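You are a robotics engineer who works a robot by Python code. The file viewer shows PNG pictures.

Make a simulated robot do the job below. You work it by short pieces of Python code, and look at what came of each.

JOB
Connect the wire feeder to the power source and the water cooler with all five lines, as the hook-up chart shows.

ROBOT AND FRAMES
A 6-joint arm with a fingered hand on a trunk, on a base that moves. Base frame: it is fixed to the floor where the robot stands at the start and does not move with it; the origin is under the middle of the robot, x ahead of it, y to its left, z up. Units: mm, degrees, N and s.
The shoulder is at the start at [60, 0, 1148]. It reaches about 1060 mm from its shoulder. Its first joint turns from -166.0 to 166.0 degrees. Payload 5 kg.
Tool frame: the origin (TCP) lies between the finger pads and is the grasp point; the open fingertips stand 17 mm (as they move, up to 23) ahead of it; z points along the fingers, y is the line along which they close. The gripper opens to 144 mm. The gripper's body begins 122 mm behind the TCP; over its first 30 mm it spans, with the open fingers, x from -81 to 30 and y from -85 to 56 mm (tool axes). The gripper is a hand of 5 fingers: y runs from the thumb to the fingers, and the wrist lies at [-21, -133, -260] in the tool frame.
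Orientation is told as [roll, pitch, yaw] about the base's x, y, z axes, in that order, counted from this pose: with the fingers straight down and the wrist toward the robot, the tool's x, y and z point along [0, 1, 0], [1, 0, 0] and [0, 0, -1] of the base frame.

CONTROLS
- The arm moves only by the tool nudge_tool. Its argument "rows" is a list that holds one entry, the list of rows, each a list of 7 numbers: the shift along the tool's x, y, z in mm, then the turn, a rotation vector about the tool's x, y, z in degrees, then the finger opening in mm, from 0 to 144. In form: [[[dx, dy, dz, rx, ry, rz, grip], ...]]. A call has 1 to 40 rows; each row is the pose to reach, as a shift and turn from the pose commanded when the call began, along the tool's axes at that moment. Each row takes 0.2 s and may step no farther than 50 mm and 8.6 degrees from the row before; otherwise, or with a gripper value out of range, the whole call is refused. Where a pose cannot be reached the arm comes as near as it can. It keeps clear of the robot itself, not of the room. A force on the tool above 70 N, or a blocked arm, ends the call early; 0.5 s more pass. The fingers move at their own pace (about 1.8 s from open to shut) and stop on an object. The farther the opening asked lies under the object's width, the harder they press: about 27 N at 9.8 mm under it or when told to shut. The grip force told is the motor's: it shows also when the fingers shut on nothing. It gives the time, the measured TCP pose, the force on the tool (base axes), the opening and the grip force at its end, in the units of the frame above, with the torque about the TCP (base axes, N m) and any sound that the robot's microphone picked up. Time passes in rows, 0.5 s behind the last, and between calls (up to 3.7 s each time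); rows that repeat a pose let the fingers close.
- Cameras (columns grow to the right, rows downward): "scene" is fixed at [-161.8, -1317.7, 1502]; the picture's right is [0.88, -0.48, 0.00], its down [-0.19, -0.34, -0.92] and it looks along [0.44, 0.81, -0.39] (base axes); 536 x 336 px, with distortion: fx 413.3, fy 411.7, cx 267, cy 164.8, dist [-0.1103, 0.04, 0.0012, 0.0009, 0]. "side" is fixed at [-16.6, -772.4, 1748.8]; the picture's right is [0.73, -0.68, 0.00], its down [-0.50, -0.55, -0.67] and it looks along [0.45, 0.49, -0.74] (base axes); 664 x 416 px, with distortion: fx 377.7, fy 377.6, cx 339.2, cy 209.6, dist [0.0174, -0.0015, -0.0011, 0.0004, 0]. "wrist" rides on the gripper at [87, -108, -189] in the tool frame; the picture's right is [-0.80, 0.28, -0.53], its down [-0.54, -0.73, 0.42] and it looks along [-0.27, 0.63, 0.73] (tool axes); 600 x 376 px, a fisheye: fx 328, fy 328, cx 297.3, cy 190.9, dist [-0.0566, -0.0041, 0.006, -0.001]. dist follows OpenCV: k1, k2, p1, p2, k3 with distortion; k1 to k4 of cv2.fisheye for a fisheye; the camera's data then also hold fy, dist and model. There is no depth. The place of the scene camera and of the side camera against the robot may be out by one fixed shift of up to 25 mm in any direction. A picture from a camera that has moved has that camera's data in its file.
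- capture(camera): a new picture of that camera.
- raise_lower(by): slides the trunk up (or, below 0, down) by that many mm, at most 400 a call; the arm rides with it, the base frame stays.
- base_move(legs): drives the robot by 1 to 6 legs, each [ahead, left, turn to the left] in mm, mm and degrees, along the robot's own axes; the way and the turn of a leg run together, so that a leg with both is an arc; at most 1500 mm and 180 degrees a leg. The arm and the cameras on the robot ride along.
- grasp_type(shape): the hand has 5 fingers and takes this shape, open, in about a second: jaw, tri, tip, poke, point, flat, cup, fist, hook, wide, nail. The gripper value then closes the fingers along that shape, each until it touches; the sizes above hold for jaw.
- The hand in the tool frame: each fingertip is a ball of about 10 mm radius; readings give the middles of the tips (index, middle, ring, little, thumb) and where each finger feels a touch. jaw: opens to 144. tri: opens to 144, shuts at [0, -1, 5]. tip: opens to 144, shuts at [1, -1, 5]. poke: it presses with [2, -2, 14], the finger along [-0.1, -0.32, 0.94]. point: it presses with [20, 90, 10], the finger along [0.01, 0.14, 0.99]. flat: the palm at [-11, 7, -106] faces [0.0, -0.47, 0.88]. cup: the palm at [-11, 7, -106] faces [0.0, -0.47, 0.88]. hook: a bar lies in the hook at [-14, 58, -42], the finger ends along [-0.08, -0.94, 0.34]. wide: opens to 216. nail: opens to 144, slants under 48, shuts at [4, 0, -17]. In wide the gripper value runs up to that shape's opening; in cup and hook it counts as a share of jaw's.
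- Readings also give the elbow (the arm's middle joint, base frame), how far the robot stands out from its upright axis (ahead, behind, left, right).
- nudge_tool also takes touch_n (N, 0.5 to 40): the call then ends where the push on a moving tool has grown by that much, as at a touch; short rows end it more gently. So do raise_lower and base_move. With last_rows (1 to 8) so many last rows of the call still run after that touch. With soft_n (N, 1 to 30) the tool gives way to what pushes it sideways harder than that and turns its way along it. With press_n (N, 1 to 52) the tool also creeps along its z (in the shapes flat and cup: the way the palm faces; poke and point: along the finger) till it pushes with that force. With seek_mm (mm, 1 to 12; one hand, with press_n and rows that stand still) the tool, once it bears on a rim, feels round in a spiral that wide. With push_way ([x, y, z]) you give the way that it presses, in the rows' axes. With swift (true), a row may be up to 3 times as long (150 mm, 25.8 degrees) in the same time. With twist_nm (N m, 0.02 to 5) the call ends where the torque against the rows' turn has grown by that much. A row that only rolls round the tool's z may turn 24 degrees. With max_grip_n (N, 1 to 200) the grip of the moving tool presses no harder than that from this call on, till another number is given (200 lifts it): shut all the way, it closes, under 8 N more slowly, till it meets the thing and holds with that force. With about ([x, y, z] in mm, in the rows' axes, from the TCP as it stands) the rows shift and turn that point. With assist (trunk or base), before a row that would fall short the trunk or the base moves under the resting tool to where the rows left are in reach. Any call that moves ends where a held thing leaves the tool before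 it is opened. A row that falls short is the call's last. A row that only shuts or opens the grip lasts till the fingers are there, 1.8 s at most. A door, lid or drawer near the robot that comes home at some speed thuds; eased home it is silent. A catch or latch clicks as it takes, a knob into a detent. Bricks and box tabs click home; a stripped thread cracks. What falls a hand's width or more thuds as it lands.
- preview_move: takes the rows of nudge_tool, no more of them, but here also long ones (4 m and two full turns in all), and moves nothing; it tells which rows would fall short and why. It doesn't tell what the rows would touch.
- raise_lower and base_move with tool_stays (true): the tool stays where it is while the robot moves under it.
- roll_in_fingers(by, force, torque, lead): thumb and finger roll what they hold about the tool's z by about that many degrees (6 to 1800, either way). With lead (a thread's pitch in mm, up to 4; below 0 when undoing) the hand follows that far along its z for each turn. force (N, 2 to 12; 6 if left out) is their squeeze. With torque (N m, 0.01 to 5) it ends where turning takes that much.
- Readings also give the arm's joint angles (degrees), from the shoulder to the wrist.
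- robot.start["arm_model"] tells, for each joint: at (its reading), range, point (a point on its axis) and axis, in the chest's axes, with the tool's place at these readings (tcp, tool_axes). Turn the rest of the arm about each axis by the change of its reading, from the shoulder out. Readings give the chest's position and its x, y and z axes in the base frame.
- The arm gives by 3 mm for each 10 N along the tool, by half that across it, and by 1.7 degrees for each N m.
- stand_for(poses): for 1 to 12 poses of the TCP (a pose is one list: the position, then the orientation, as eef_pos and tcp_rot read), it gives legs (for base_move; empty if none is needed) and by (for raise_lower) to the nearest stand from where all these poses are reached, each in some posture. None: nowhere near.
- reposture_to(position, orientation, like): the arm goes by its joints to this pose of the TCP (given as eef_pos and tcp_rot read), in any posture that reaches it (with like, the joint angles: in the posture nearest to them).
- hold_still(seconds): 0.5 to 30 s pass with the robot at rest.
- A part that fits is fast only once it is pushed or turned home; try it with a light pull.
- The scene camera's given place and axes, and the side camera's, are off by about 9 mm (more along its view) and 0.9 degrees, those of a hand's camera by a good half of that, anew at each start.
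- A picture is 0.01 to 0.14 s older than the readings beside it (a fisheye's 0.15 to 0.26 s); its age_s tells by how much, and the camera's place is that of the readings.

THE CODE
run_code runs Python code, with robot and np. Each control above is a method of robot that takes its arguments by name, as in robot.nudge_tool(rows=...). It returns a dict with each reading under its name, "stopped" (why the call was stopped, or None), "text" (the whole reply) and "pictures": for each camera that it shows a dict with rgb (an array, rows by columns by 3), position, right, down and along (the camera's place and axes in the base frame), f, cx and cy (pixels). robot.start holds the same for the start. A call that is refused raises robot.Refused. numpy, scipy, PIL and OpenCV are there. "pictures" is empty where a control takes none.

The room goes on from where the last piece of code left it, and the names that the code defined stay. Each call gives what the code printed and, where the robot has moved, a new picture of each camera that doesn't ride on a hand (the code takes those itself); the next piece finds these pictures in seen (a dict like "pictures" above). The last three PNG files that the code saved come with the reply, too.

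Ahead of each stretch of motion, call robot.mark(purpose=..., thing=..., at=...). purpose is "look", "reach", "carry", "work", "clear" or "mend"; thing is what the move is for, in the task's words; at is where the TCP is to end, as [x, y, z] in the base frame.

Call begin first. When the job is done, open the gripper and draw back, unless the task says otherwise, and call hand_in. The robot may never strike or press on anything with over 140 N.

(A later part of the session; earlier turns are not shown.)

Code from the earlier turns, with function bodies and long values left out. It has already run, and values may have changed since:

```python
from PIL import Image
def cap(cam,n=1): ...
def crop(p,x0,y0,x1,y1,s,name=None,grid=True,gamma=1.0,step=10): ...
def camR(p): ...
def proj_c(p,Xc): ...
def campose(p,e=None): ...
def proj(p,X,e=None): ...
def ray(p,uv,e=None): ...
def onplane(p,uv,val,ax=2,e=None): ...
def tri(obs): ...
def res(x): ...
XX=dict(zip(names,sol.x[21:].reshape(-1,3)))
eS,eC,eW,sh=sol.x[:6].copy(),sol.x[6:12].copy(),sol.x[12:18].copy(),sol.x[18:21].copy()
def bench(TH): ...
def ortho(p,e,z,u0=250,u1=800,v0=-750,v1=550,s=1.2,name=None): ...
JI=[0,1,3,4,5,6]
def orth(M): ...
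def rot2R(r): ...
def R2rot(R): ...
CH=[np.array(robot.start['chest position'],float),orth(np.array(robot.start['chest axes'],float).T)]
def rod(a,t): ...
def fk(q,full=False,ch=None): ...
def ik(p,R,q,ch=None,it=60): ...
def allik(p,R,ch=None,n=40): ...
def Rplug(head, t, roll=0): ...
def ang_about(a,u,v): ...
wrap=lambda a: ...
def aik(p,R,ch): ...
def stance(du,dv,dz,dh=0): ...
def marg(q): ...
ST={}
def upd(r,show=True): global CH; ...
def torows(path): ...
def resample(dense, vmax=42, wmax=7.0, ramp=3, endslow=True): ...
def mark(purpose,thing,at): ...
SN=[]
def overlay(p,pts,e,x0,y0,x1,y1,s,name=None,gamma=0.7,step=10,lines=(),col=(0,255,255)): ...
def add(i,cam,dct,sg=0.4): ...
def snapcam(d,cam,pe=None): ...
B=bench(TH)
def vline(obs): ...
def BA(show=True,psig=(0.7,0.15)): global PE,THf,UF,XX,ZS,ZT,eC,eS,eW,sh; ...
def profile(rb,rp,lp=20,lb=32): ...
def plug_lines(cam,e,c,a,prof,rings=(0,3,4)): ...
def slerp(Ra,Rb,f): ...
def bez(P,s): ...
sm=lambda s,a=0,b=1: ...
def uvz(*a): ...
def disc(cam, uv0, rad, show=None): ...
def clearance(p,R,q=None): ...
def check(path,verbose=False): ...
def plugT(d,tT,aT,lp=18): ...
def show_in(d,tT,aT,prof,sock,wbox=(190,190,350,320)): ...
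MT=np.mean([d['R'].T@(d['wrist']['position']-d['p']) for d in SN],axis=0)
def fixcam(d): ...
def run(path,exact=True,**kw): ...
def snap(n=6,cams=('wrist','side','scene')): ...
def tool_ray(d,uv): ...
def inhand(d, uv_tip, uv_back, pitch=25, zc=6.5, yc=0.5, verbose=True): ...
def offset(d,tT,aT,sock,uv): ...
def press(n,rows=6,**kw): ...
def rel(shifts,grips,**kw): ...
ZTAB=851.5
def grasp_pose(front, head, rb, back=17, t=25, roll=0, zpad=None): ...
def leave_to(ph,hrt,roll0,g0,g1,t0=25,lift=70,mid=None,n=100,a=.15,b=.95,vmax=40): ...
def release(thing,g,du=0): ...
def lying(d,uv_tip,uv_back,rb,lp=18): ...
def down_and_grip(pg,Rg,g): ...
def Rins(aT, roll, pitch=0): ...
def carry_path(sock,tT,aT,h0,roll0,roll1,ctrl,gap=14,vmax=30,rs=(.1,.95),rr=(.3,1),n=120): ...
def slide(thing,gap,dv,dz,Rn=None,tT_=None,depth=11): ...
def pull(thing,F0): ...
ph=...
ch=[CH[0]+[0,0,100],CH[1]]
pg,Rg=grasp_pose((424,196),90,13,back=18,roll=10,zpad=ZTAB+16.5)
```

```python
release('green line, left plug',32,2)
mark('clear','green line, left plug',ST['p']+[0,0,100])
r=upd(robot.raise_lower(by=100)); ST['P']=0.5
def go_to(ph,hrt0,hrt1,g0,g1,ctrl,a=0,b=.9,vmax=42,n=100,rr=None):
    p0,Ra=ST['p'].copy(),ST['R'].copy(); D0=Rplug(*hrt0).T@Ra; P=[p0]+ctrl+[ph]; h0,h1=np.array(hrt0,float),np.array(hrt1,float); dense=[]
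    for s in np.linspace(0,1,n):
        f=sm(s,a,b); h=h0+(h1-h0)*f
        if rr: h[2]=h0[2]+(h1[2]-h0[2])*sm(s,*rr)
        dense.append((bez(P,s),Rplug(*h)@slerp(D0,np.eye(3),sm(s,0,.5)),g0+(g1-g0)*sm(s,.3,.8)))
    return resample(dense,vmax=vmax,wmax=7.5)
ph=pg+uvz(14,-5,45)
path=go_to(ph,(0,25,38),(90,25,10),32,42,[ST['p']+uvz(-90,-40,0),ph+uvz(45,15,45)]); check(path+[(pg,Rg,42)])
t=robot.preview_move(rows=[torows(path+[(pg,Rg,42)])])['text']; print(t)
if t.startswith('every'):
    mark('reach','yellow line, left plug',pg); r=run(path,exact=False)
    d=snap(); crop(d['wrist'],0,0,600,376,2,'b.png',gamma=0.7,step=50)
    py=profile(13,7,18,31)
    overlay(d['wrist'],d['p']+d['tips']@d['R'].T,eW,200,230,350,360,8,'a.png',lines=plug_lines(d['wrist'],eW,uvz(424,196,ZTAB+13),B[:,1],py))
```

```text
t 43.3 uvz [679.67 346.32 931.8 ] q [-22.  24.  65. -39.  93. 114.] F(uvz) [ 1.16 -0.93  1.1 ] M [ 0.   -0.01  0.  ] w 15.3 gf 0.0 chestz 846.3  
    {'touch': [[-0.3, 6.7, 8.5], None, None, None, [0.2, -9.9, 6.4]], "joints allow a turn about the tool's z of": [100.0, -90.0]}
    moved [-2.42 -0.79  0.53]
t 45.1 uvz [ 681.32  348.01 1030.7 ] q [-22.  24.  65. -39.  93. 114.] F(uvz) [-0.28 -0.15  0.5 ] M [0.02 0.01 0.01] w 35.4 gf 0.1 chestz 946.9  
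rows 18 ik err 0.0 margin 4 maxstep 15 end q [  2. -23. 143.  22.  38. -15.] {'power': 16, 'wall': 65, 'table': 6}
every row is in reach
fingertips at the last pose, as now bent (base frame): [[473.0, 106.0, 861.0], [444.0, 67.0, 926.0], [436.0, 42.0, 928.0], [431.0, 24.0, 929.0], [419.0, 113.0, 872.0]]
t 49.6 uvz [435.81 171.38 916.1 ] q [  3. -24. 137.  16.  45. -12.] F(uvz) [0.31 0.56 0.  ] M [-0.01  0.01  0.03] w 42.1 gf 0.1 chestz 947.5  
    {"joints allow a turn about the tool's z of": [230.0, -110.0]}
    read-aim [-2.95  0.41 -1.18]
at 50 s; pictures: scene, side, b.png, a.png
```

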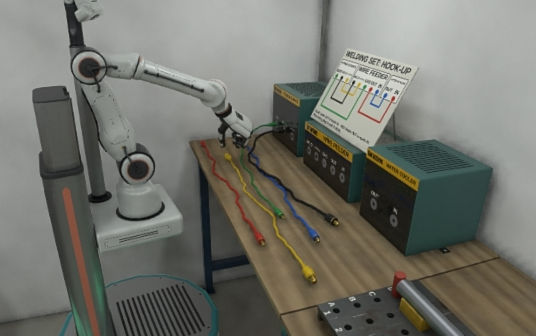

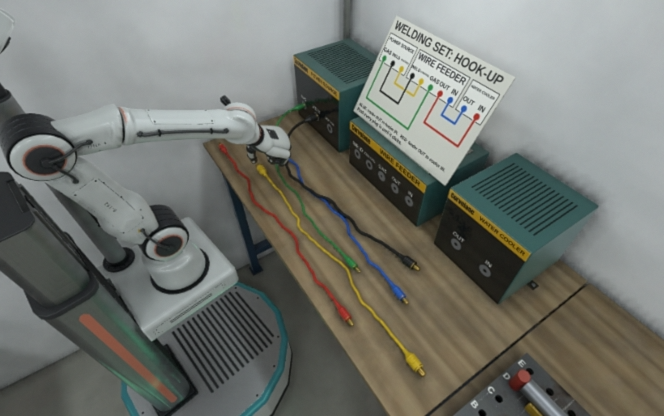

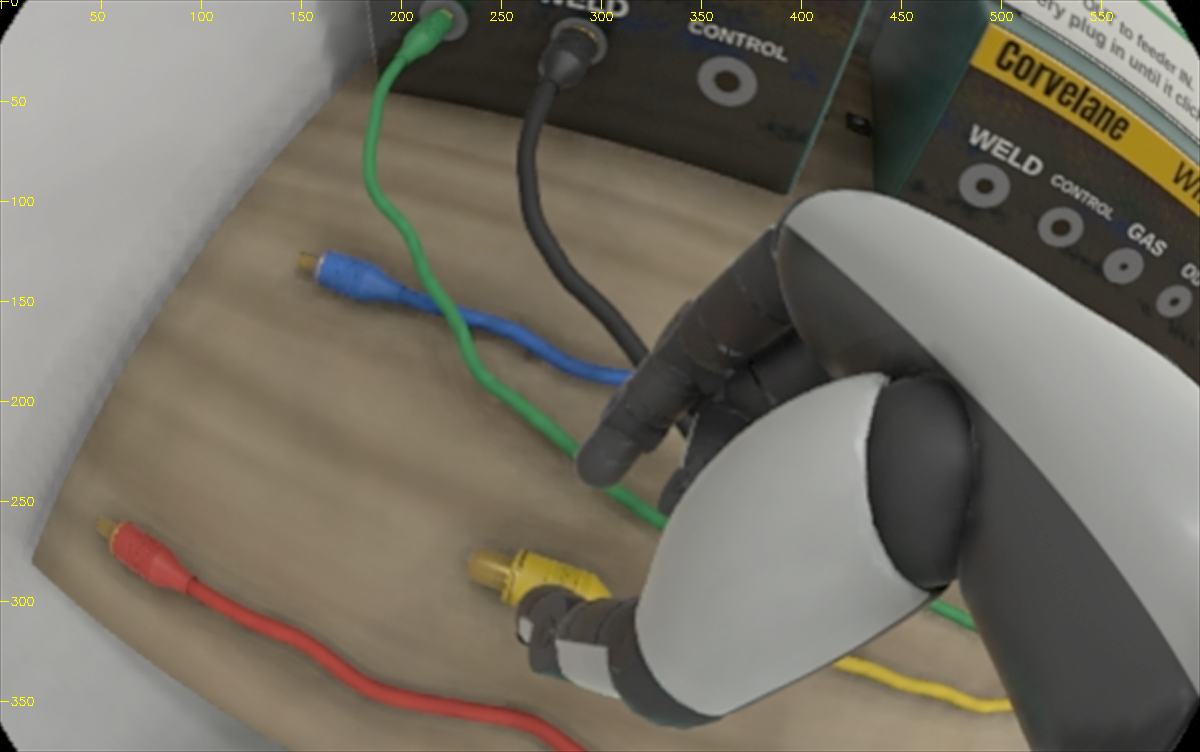

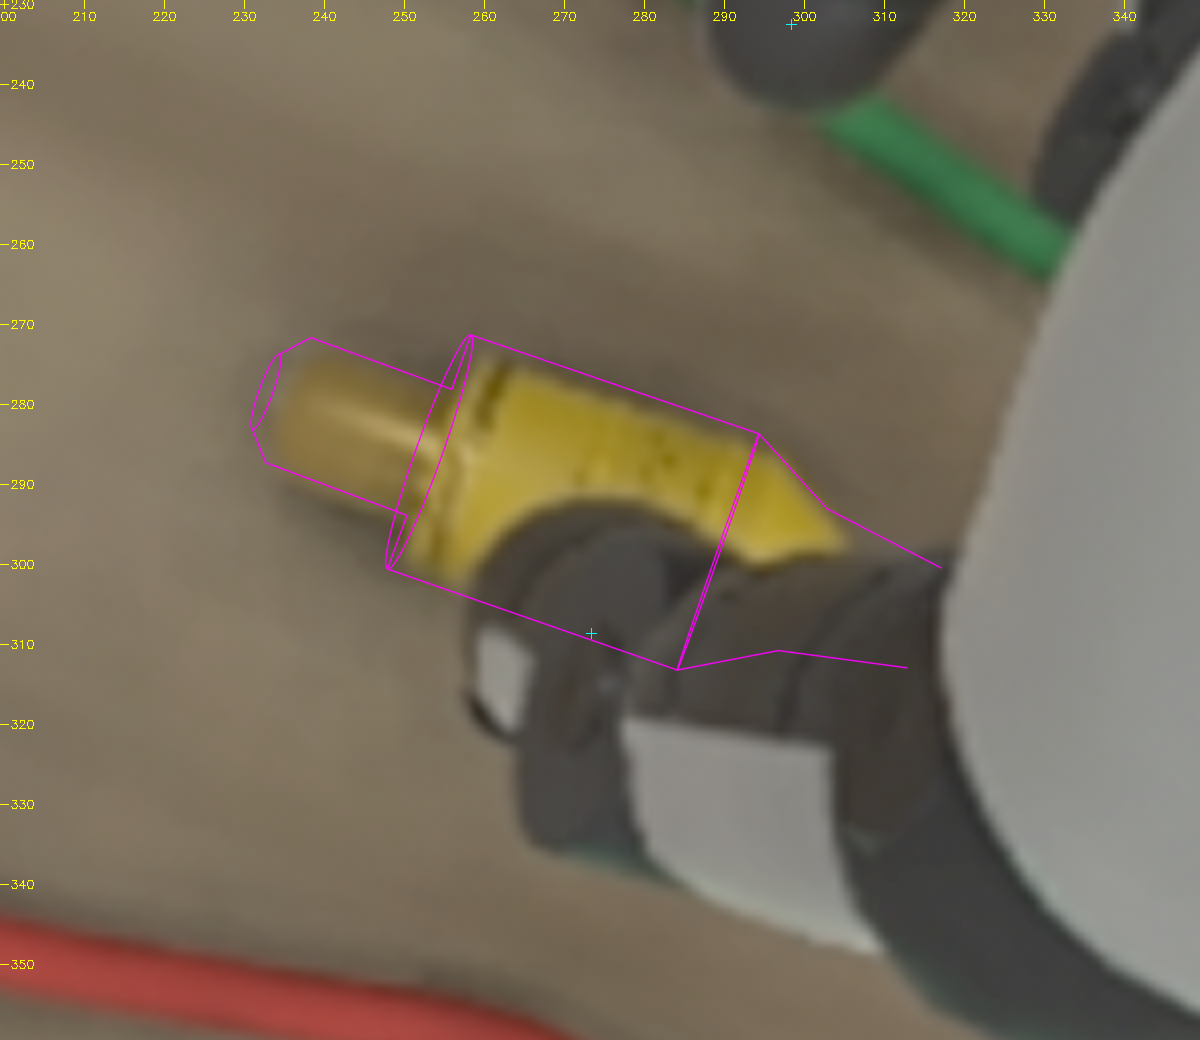

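```python
i=len(SN)-1; d=SN[i]
for k in 'pC fW fC fG fO'.split():
    u=disc(d['wrist'],proj(d['wrist'],XX[k],eW)[0],17); add(i,'wrist',{k:u},0.35)
add(i,'wrist',dict(tab=(15.8,280.3),pBR=(393.3,96.3),bFt=(148.2,129)),0.8)
add(11,'wrist',dict(pG=(220.4,251.1)),0.5)
BA(psig=(0.6,0.1))
f,h=lying(d,(233.6,280.7),(257,288.8),12.3)
print(onplane(d['wrist'],[(305,246),(330,261)],857,e=eW)@B)
```

```text
disc [701.64 173.72 924.42] r 17.14 n 72 mad 0.05
disc [701.64   4.09 924.2 ] r 17.13 n 72 mad 0.09
disc [701.64 -60.83 924.27] r 17.07 n 72 mad 0.07
disc [ 701.64 -125.55  924.2 ] r 17.19 n 72 mad 0.09
disc [ 701.64 -190.24  924.11] r 17.06 n 72 mad 0.07
  res 0 side kFt [-1.3   0.11]
cost 36.41392908609166 
eS [ 6.   15.54  2.82 -0.02  0.24  0.23] 
eC [ 1.52 10.28 -3.88 -0.26  0.27 -1.03] 
eW [ 4.33 -0.39 13.27  0.08 -0.16 -0.14] [0.7  0.74 1.23 0.12 0.11 0.1 ] 
sh [-2.86 -9.83 -8.18] zt,uf,zs,th [854.18 701.57 925.44  -9.17] [1.56 0.74 1.19 0.12]
pe 0 [-0.12 -0.17  0.1   0.02  0.08 -0.07]
pe 1 [ 0.25  0.18 -0.47  0.05 -0.07  0.01]
pe 2 [-0.45 -0.01 -1.39 -0.05  0.05  0.02]
pe 3 [-0.49  0.46  0.18  0.   -0.02  0.05]
pe 5 [ 0.39 -0.26  0.09 -0.   -0.   -0.  ]
pe 9 [ 0.28 -0.33  0.13  0.   -0.01 -0.04]
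pe 11 [ 0.1   0.34  0.08  0.   -0.    0.01]
pe 15 [-0.04 -0.11  0.46 -0.05 -0.05  0.02]
pG [701.39 354.34 925.43]; pW [701.44 263.79 925.46]; pC [701.45 173.5  925.45]; fW [701.54   3.88 925.43]; fC [701.59 -61.13 925.44]; fG [ 701.65 -126.11  925.45]; fO [ 701.68 -190.82  925.45]; fI [ 701.73 -255.92  925.46]; cO [ 701.82 -445.49  925.41]; cI [ 701.88 -545.7   925.43]; front [422.59 194.52 863.8 ] head 91.2
[[474.56 166.3  857.  ]
 [468.39 141.27 857.  ]]
at 50 s; pictures: none, as the robot has not moved
```

```python
pg,Rg=grasp_pose(f,90.5,12.3,back=18,roll=10,zpad=ZTAB+16.3)
def down_and_grip(pg,Rg,g,sink=0):
    p0,Ra=ST['p'].copy(),ST['R'].copy()
    dense=[(bez([p0,pg+[0,0,max(20,(p0-pg)[2]*0.6)],pg],s),slerp(Ra,Rg,sm(s,0,.7)),g) for s in np.linspace(0,1,40)]
    path=resample(dense,vmax=26); pe=pg-[0,0,sink]
    path+=([(pe,Rg,g-10)] if sink else [])+[(pe,Rg,0)]; check(path)
    t=robot.preview_move(rows=[torows(path)])['text']; assert t.startswith('every'),t
    return run(path)
r=down_and_grip(pg,Rg,40,1.3); print(r['fingertips'])
d=snap(); overlay(d['wrist'],d['p']+d['tips']@d['R'].T,eW,210,200,360,330,8,'a.png')
```

```text
rows 7 ik err 0.0 margin 4 maxstep 2 end q [  2. -23. 143.  22.  38. -16.] {'table': 5}
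t 52.0 uvz [425.99 173.84 870.7 ] q [  2. -22. 142.  22.  37. -16.] F(uvz) [-0.54 -0.39  1.5 ] M [-0.04 -0.01  0.  ] w 24.2 gf 27.5 chestz 947.6  
    {'touch': [[1.8, 11.2, 6.5], None, None, None, [0.0, -11.2, 5.6]], "joints allow a turn about the tool's z of": [0.0, 0.0]}
    read-aim [ 2.47 -0.65 -0.08]
[[2.1, 18.5, 4.5], [-12.2, -5.4, -79.3], [-34.8, -9.3, -88.1], [-50.5, -9.1, -96.7], [1.3, -18.9, 3.5]]
at 52 s; pictures: scene, side, a.png
```

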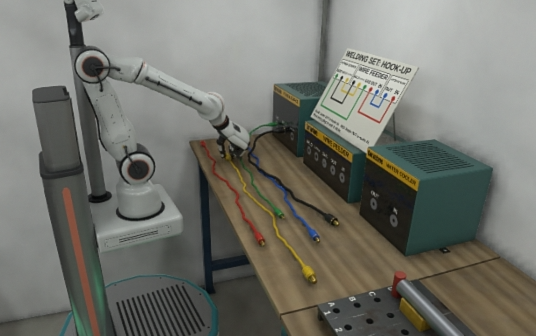

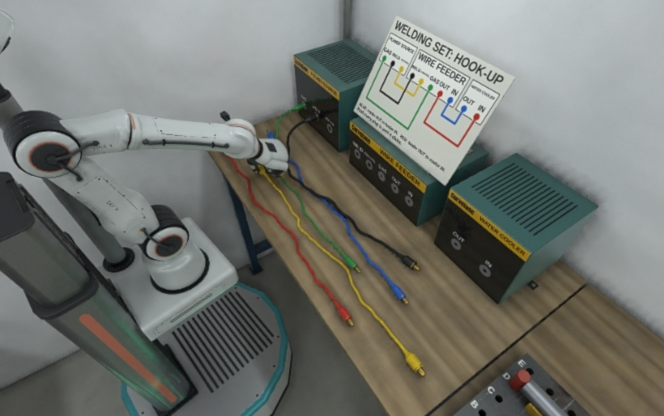

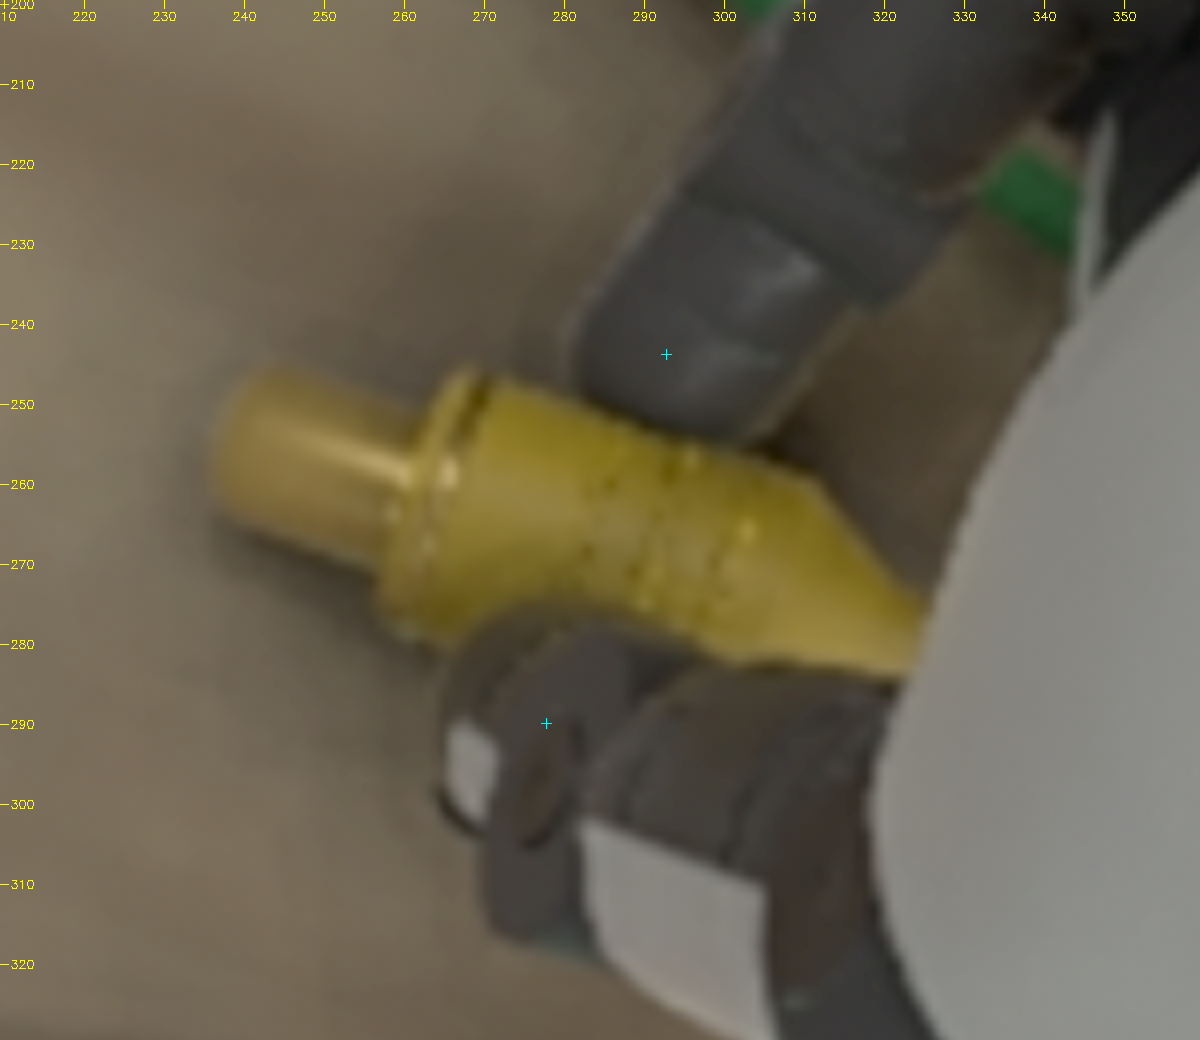

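```python
d=SN[-1]
P=onplane(d['wrist'],[(237,253.3),(305.8,275.3)],ZTAB+12,e=eW); print(P@B,(P-d['p'])@d['R'])
tT,aT=inhand(d,(237,253.3),(305.8,275.3),zc=8,yc=0)
ZI=926.8
def aim(k): x=XX[k]@B; return uvz(701.3,x[1],ZI)
def carry_path(sock,tT,aT,h0,roll0,roll1,ctrl,gap=14,vmax=32,rs=(.1,.95),rr=(.3,1),n=120):
    Re=Rins(aT,roll1); pe=aim(sock)-gap*B[:,0]-Re@tT; p0,Ra=ST['p'].copy(),ST['R'].copy()
    D0=Rplug(h0,25,roll0).T@Ra; D1=Rplug(0,25,roll1).T@Re; P=[p0]+ctrl(p0,pe)+[pe]
    dense=[(bez(P,s),Rplug(h0*(1-sm(s,*rs)),25,roll0+(roll1-roll0)*sm(s,*rr))@slerp(D0,D1,sm(s)),0) for s in np.linspace(0,1,n)]
    return resample(dense,vmax=vmax,wmax=7)
path=carry_path('pC',tT,aT,90.5,10,10,lambda p0,pe:[p0+uvz(22,10,90),uvz(520,200,985),pe+uvz(-60,0,12)])
check(path,True); t=robot.preview_move(rows=[torows(path)])['text']; print(t)
if t.startswith('every'):
    mark('carry','yellow line, left plug to power source CONTROL',path[-1][0])
    r=run(path); print(r['fingertips'])
    d=snap(8); py=profile(11.7,7,18,31); show_in(d,tT,aT,py,'pC')
```

```text
[[421.84 212.67 863.5 ]
 [423.72 162.36 863.5 ]] [[ 31.65  -1.42  22.99]
 [-13.85   0.06   1.49]]
tip [31.7  -1.52 22.78] axis [ 0.91 -0.03  0.42] yaw -1.8 at pinch [ 0.8  -0.43  8.37]
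[426.73 175.12 877.76] [  2. -23. 142.  21.  39. -15.] {'table': 12}
[432.75 177.31 894.68] [  2. -23. 139.  18.  41. -13.] {'table': 29}
[446.77 181.03 919.42] [  1. -22. 135.  14.  44.  -8.] {'table': 54}
[464.2  184.01 937.67] [ -2. -22. 133.   5.  43.   8.] {}
[477.58 185.38 946.64] [ -5. -22. 131.  -4.  42.  24.] {}
[489.58 186.05 952.17] [ -8. -22. 130. -14.  42.  40.] {}
[500.94 186.25 955.7 ] [-10. -20. 128. -23.  44.  55.] {}
[512.   186.08 957.84] [-13. -19. 127. -32.  47.  68.] {}
[522.98 185.59 958.89] [-16. -17. 125. -40.  51.  79.] {}
[534.04 184.81 959.02] [-18. -14. 123. -46.  56.  89.] {}
[545.37 183.75 958.32] [-19. -11. 120. -50.  61.  96.] {}
[557.19 182.41 956.84] [-21.  -7. 117. -54.  66. 103.] {}
[569.82 180.77 954.54] [-22.  -4. 113. -57.  71. 108.] {}
[583.89 178.77 951.28] [-22.   1. 109. -59.  76. 113.] {}
[600.93 176.31 946.69] [-22.   6. 104. -61.  81. 117.] {}
[624.16 173.38 940.02] [-21.  11.  98. -62.  85. 119.] {}
[641.63 172.1  935.47] [-20.  14.  95. -62.  85. 119.] {'power': 48}
[648.91 171.95 933.88] [-20.  15.  94. -62.  85. 119.] {'power': 40}
rows 18 ik err 0.0 margin 5 maxstep 16 end q [-20.  15.  94. -62.  85. 119.] {'power': 40, 'table': 12}
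every row is in reach
fingertips at the last pose, as now bent (base frame): [[668.0, 50.0, 927.0], [624.0, 68.0, 1002.0], [599.0, 77.0, 1002.0], [581.0, 80.0, 1002.0], [675.0, 84.0, 934.0]]
t 56.5 uvz [649.35 172.64 930.9 ] q [-20.  15.  94. -62.  85. 119.] F(uvz) [ 0.33 -0.15 -0.3 ] M [-0.03 -0.02  0.04] w 21.5 gf 26.6 chestz 945.8  
    {'touch': [[0.2, 10.1, 6.9], None, None, None, [-1.3, -11.0, 5.3]], "joints allow a turn about the tool's z of": [110.0, -90.0]}
    read-aim [ 0.44  0.69 -2.98]
[[1.6, 17.4, 4.8], [-12.7, -3.4, -82.9], [-34.6, -6.9, -92.4], [-52.0, -7.6, -100.8], [0.4, -18.0, 2.6]]
at 56 s; pictures: scene, side, a.png, b.png
```

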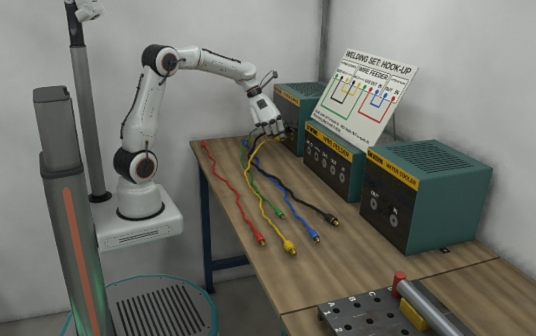

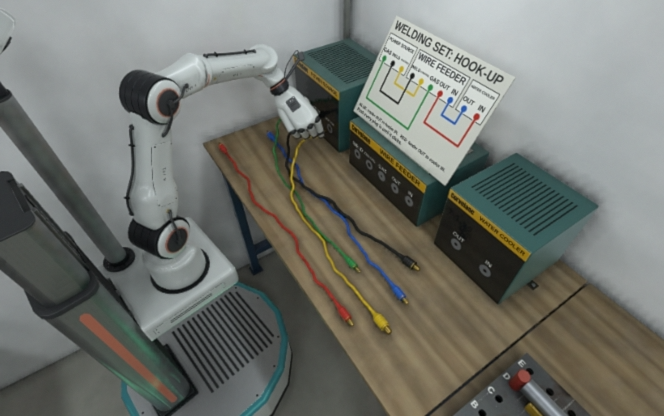

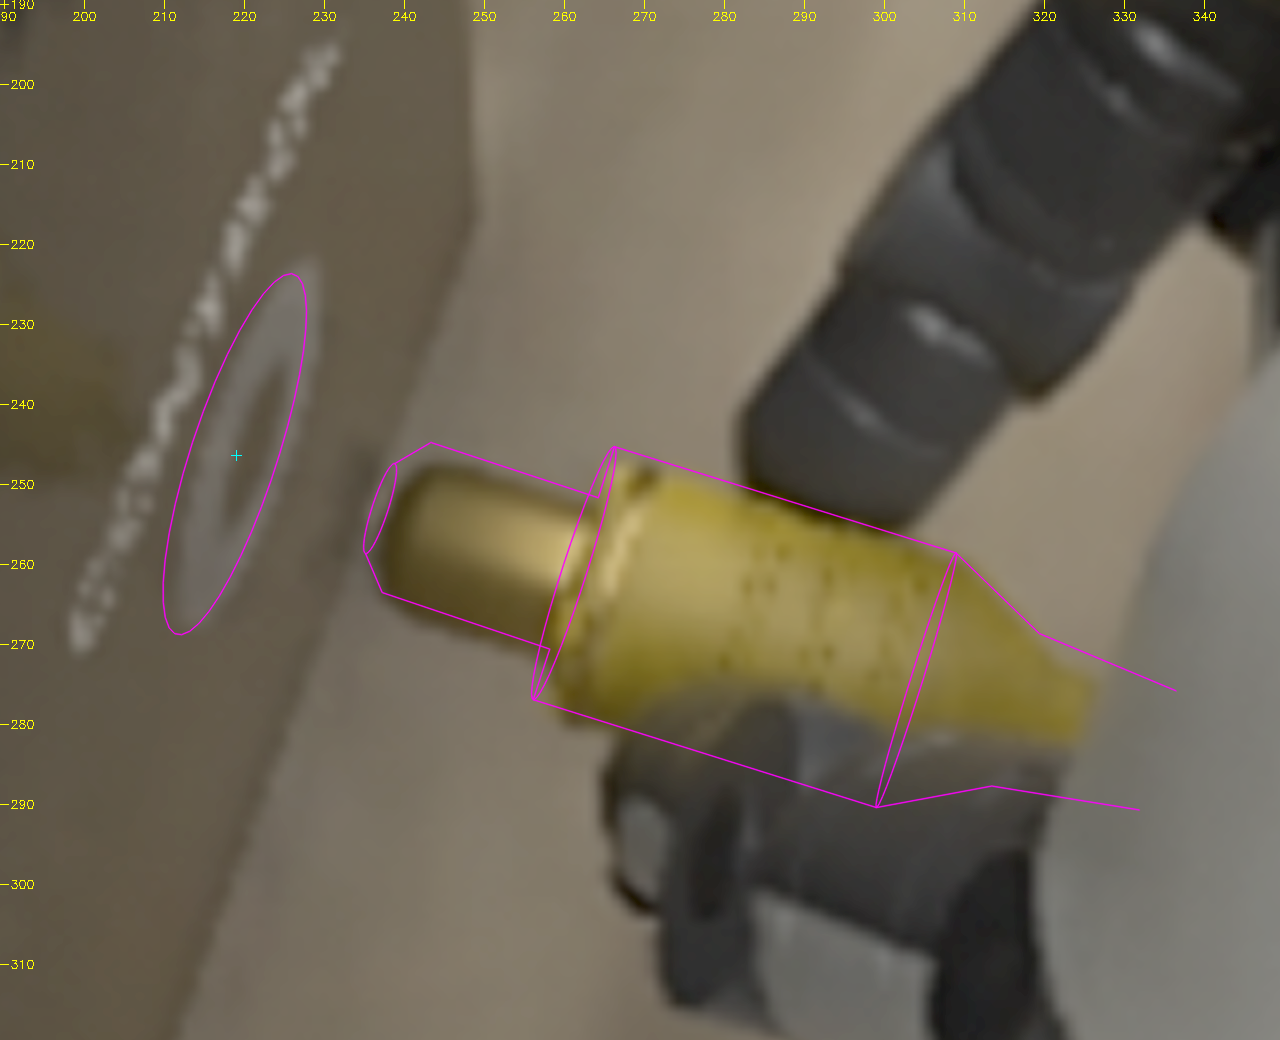

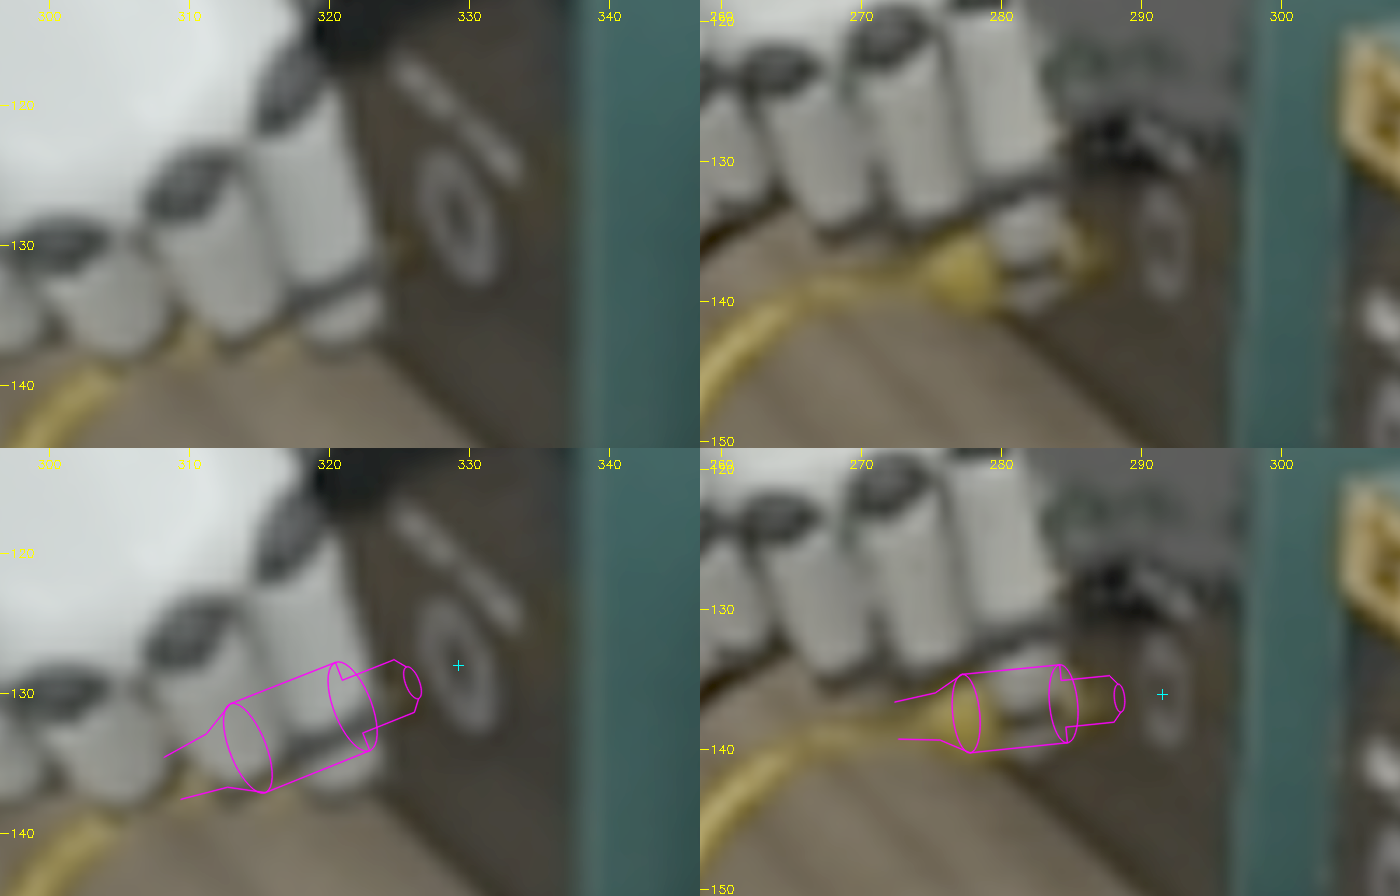

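```python
d=SN[-1]; print(d['p']@B, (d['wrist']['pos_given']-d['R']@MT)@B, fk(ST['q'])[0]@B)
ZS=926.0
for pt in(25,22):
    tT,aT=inhand(d,(237,255.7),(305.6,275.6),pitch=pt,zc=8.2,yc=-0.4)
    S=offset(d,tT,aT,'pC',(220.9,245.0))
def face_pt(cam,e,uv,v):
    t,w=ray(cam,uv,e); return (t+w[0]*((v-t@B[:,1])/(w[0]@B[:,1])))@B
print(face_pt(d['scene'],eC,(286.8,136.8),174.5),face_pt(d['scene'],eC,(291.6,135.9),173.5),face_pt(d['scene'],eC,(274,138.1),174))
a=crop(d['scene'],262,125,300,148,30,gamma=0.6); Image.fromarray(a).save('a.png')
```

```text
[649.27 172.28 932.45] [650.38 172.45 931.65] [651.15 172.26 930.78]
tip [30.91 -3.25 22.87] axis [ 0.9  -0.06  0.42] yaw -3.6 at pinch [ 0.8  -1.17  8.82]
socket seen [700.5  172.21 926.  ] model [701.45 173.5  925.45] tip [687.05 175.59 925.3 ] axis [1.   0.03 0.01] sock-tip [13.45 -3.38  0.7 ]
tip [31.33 -4.04 21.16] axis [ 0.92 -0.09  0.37] yaw -5.0 at pinch [ 0.8  -1.17  8.82]
socket seen [700.5  172.21 926.  ] model [701.45 173.5  925.45] tip [686.73 176.08 927.14] axis [1.   0.04 0.06] sock-tip [13.77 -3.87 -1.14]
[680.51 174.5  923.96] [701.71 173.5  926.23] [623.27 174.   924.06]
at 56 s; pictures: a.png
```

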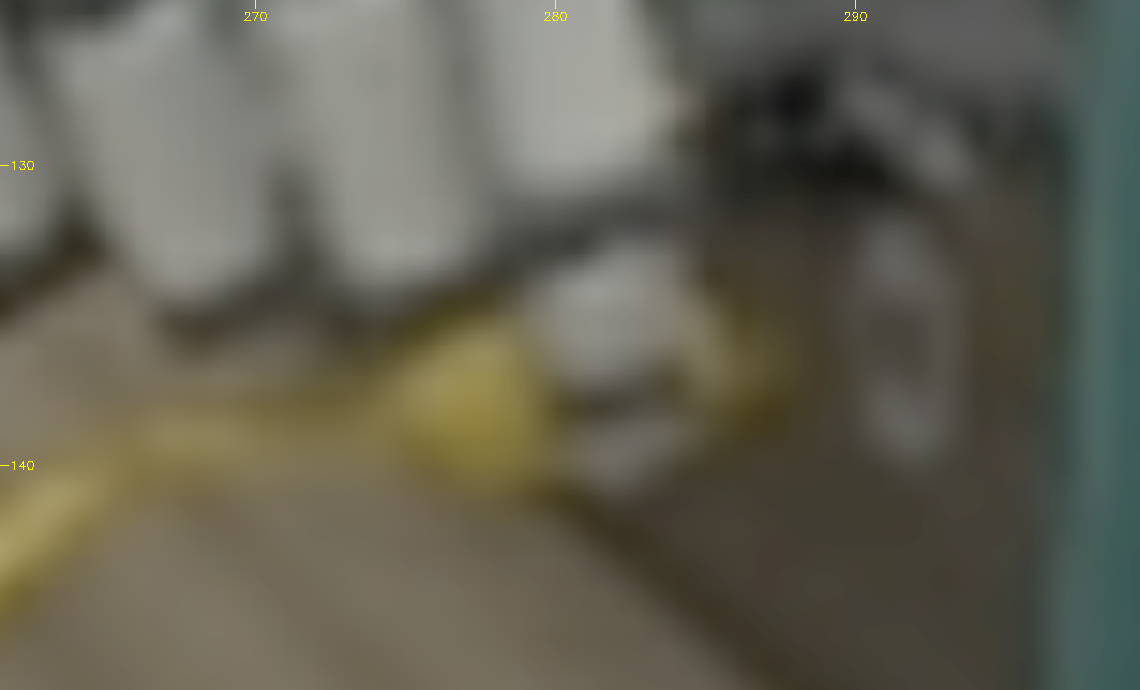

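```python
def slide(thing,gap,dv,dz,Rn=None,tT_=None,depth=11):
    p0,Ra=ST['p'].copy(),ST['R'].copy(); Rn=Ra if Rn is None else Rn; L=gap+depth; n=int(np.ceil(L/4.2)); path=[]
    for s in np.linspace(0,L,n+1)[1:]:
        f=min(1,s/max(gap-5,3)); R=slerp(Ra,Rn,f); p=p0+uvz(s,dv*f,dz*f)
        if tT_ is not None: p=p+Ra@tT_-R@tT_
        path.append((p,R,0))
    mark('work',thing,path[-1][0]+uvz(18-depth,0,0))
    r=run(path,touch_n=11,exact=False); short=((path[-1][0]-np.array(r['eef_pos']))@B)[0]
    ok=depth-short>5; print('    depth %.1f'%(depth-short),'ok' if ok else 'NOT IN'); return ok
def home(thing,n=24,rows=7):
    r=press(n,rows=rows); d=snap(); a=crop(d['wrist'],220,225,330,300,7,gamma=0.6); b=a
    if 'heard' in r:
        r=pull(thing,-(np.array(r['ft_force'])@B)[0]); d=snap(); b=crop(d['wrist'],220,225,330,300,7,gamma=0.6)
    Image.fromarray(np.hstack([a,b])).save('a.png')
    ortho(d['side'],eS,858,u0=260,u1=760,v0=-700,v1=460,s=1.3,name='b.png')
tT,aT=inhand(d,(237,255.7),(305.6,275.6),pitch=25,zc=8.2,yc=-0.4)
ok=slide('yellow line, left plug into power source CONTROL',13.5,-3.1,1.5,Rins(aT,10),tT)
if ok: home('yellow line, left plug')
else: d=snap(); crop(d['wrist'],190,190,350,320,8,'a.png',gamma=0.6)
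```

```text
tip [30.91 -3.25 22.87] axis [ 0.9  -0.06  0.42] yaw -3.6 at pinch [ 0.8  -1.17  8.82]
t 58.2 uvz [674.18 170.08 935.2 ] q [-18.  19.  88. -62.  88. 116.] F(uvz) [-5.33 -0.86  0.6 ] M [ 0.01 -0.02  0.02] w 21.6 gf 26.5 chestz 945.9  
    {'touch': [[-0.5, 11.3, 7.9], None, None, None, [-1.8, -11.2, 5.8]], "joints allow a turn about the tool's z of": [110.0, -90.0]}
    read-aim [ 0.44 -0.21  1.01]
    depth 11.4 ok
t 59.8 uvz [681.32 171.03 935.7 ] q [-18.  21.  86. -62.  89. 115.] F(uvz) [-15.4    0.65   5.3 ] M [ 0.03  0.1  -0.07] w 21.5 gf 27.0 chestz 947.0  
    {'mean force': [-13.77, 3.2, 3.1], 'touch': [[0.4, 10.4, 6.2], None, None, None, [-6.2, -10.9, 5.4]], "joints allow a turn about the tool's z of": [110.0, -90.0]}
    moved [7.14 0.95 0.5 ] 0.001, 1.0]]
at 60 s; pictures: scene, side, a.png, b.png
```

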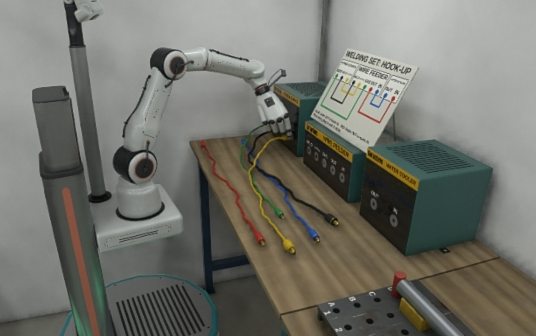

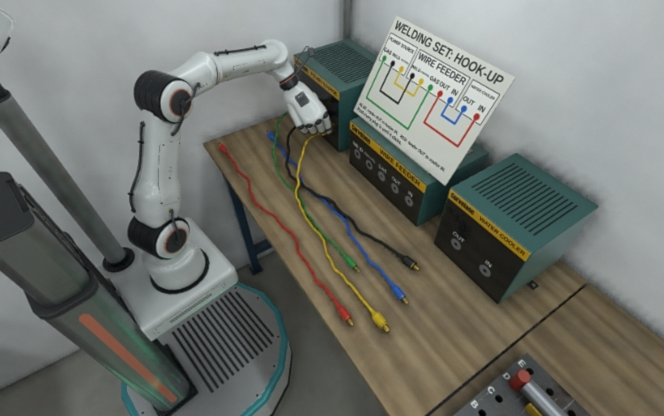

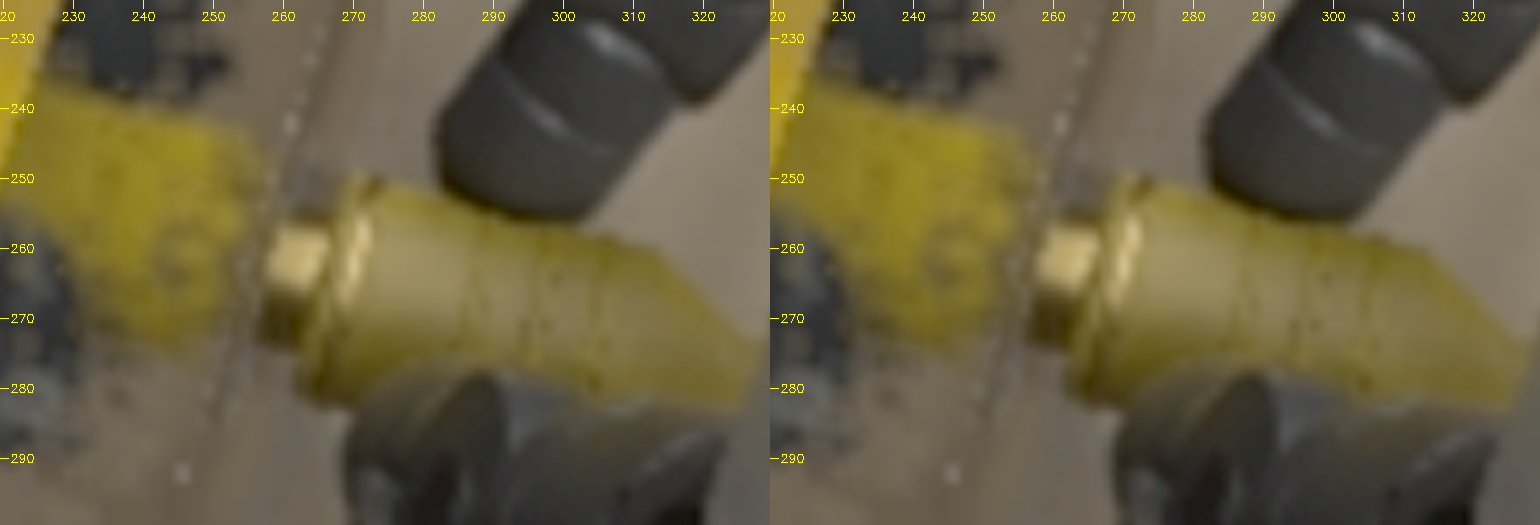

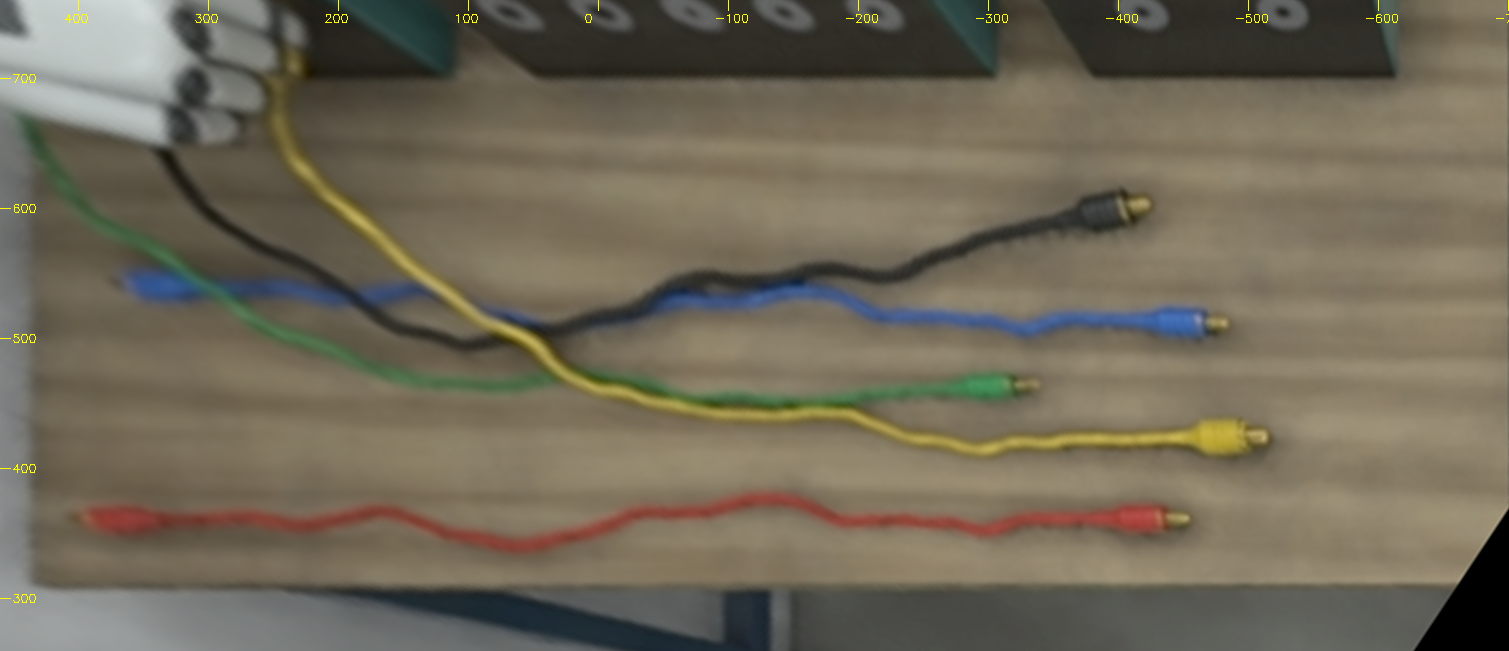

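```python
def press(n,rows=6,sh_=(0,0,0),**kw):
    p0=ST['p'].copy(); way=(ST['R'].T@B[:,0]).round(4).tolist(); s=(ST['R'].T@uvz(*sh_)).round(2).tolist()
    r=upd(robot.nudge_tool(rows=[[s+[0,0,0,0]]*rows],press_n=n,push_way=way,**kw)); ST['P']=0.5
    print('    moved',(ST['p']-p0)@B, r['fingertips'][0],r['fingertips'][4]); return r
r=press(28,rows=6,sh_=(0,0.3,1.0))
d=snap(); crop(d['wrist'],220,225,340,310,9,'a.png',gamma=0.6)
```

```text
t 61.5 uvz [691.54 170.46 941.2 ] q [-18.  22.  83. -62.  90. 114.] F(uvz) [-22.71  -0.54  12.2 ] M [ 0.02  0.21 -0.16] w 21.4 gf 4.7 chestz 946.8  
    {'mean force': [-16.08, 2.28, 12.25], 'touch': [[5.1, 11.7, 14.1], None, None, None, [0.9, -12.8, 10.9]], "joints allow a turn about the tool's z of": [110.0, -90.0]}
    moved [10.31 -0.66  5.27] [2.0, 12.1, 3.7] [-1.2, -13.9, 1.8]
at 62 s; pictures: scene, side, a.png
```

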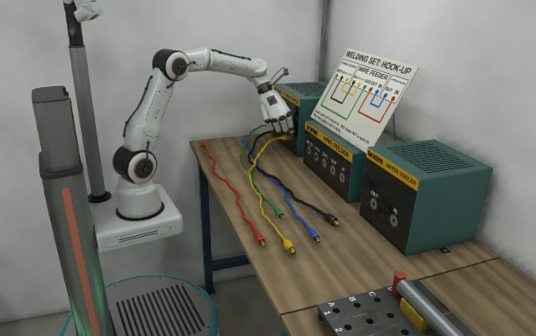

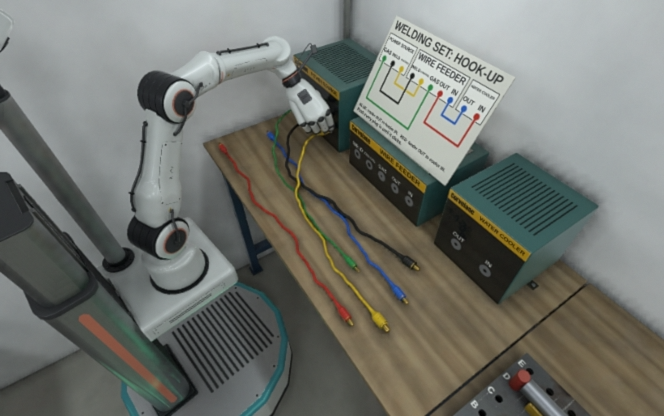

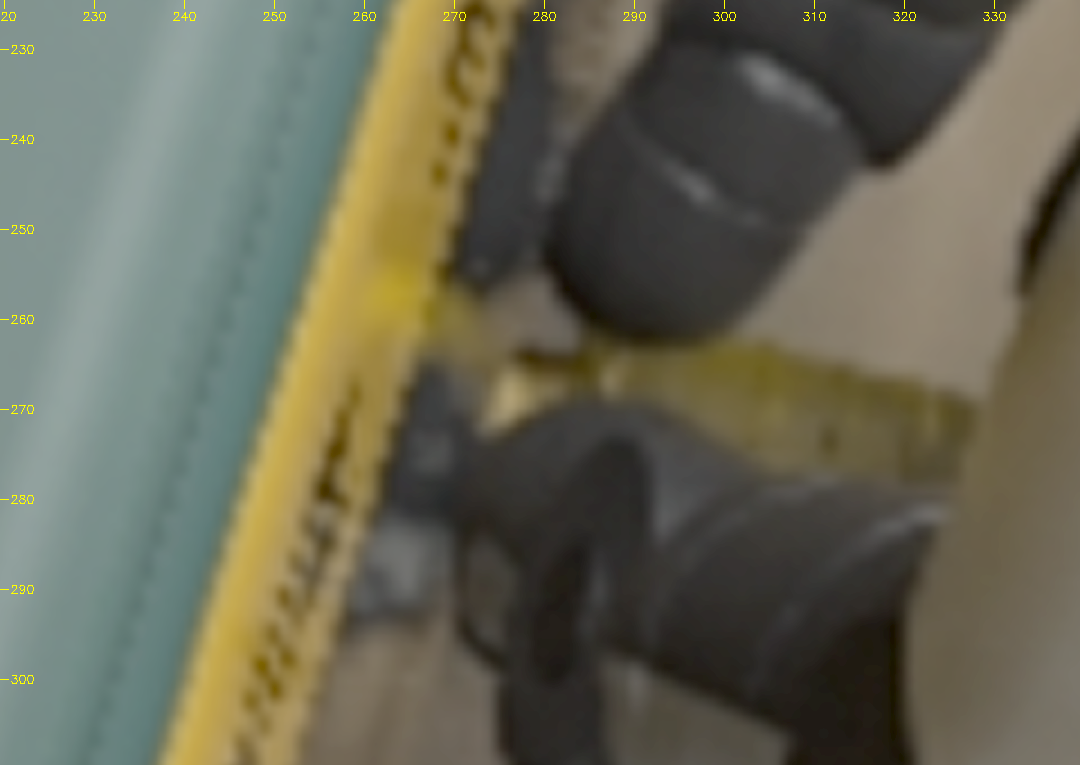

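```python
mark('mend','yellow line, left plug: new grip behind the shoulder',uvz(653,171.5,930))
r=rel([(-5,0,2),(-10,0,3.5),(-12,0,3.5),(-20,0.3,2),(-34,0.6,-1),(-44,0.8,-4),(-48,0.8,-6)],[38]*7)
d=snap(); S=aim('pC')
overlay(d['wrist'],d['p']+d['tips']@d['R'].T,eW,190,190,350,330,8,'a.png',lines=plug_lines(d['wrist'],eW,uvz(695.5,172.5,926),B[:,0],py),gamma=0.6)
u,v=283,136; overlay(d['scene'],d['p']+d['tips']@d['R'].T,eC,u-25,v-18,u+20,v+14,24,'b.png',lines=plug_lines(d['scene'],eC,uvz(695.5,172.5,926),B[:,0],py),gamma=0.6)
```

```text
t 63.9 uvz [651.63 170.48 928.6 ] q [-20.  16.  93. -62.  87. 119.] F(uvz) [ 0.08 -0.49 -0.8 ] M [ 0.01  0.01 -0.02] w 35.5 gf 0.0 chestz 945.9  
    {"joints allow a turn about the tool's z of": [110.0, -90.0]}
    moved [-40.01  -0.27 -12.64]
at 64 s; pictures: scene, side, a.png, b.png
```

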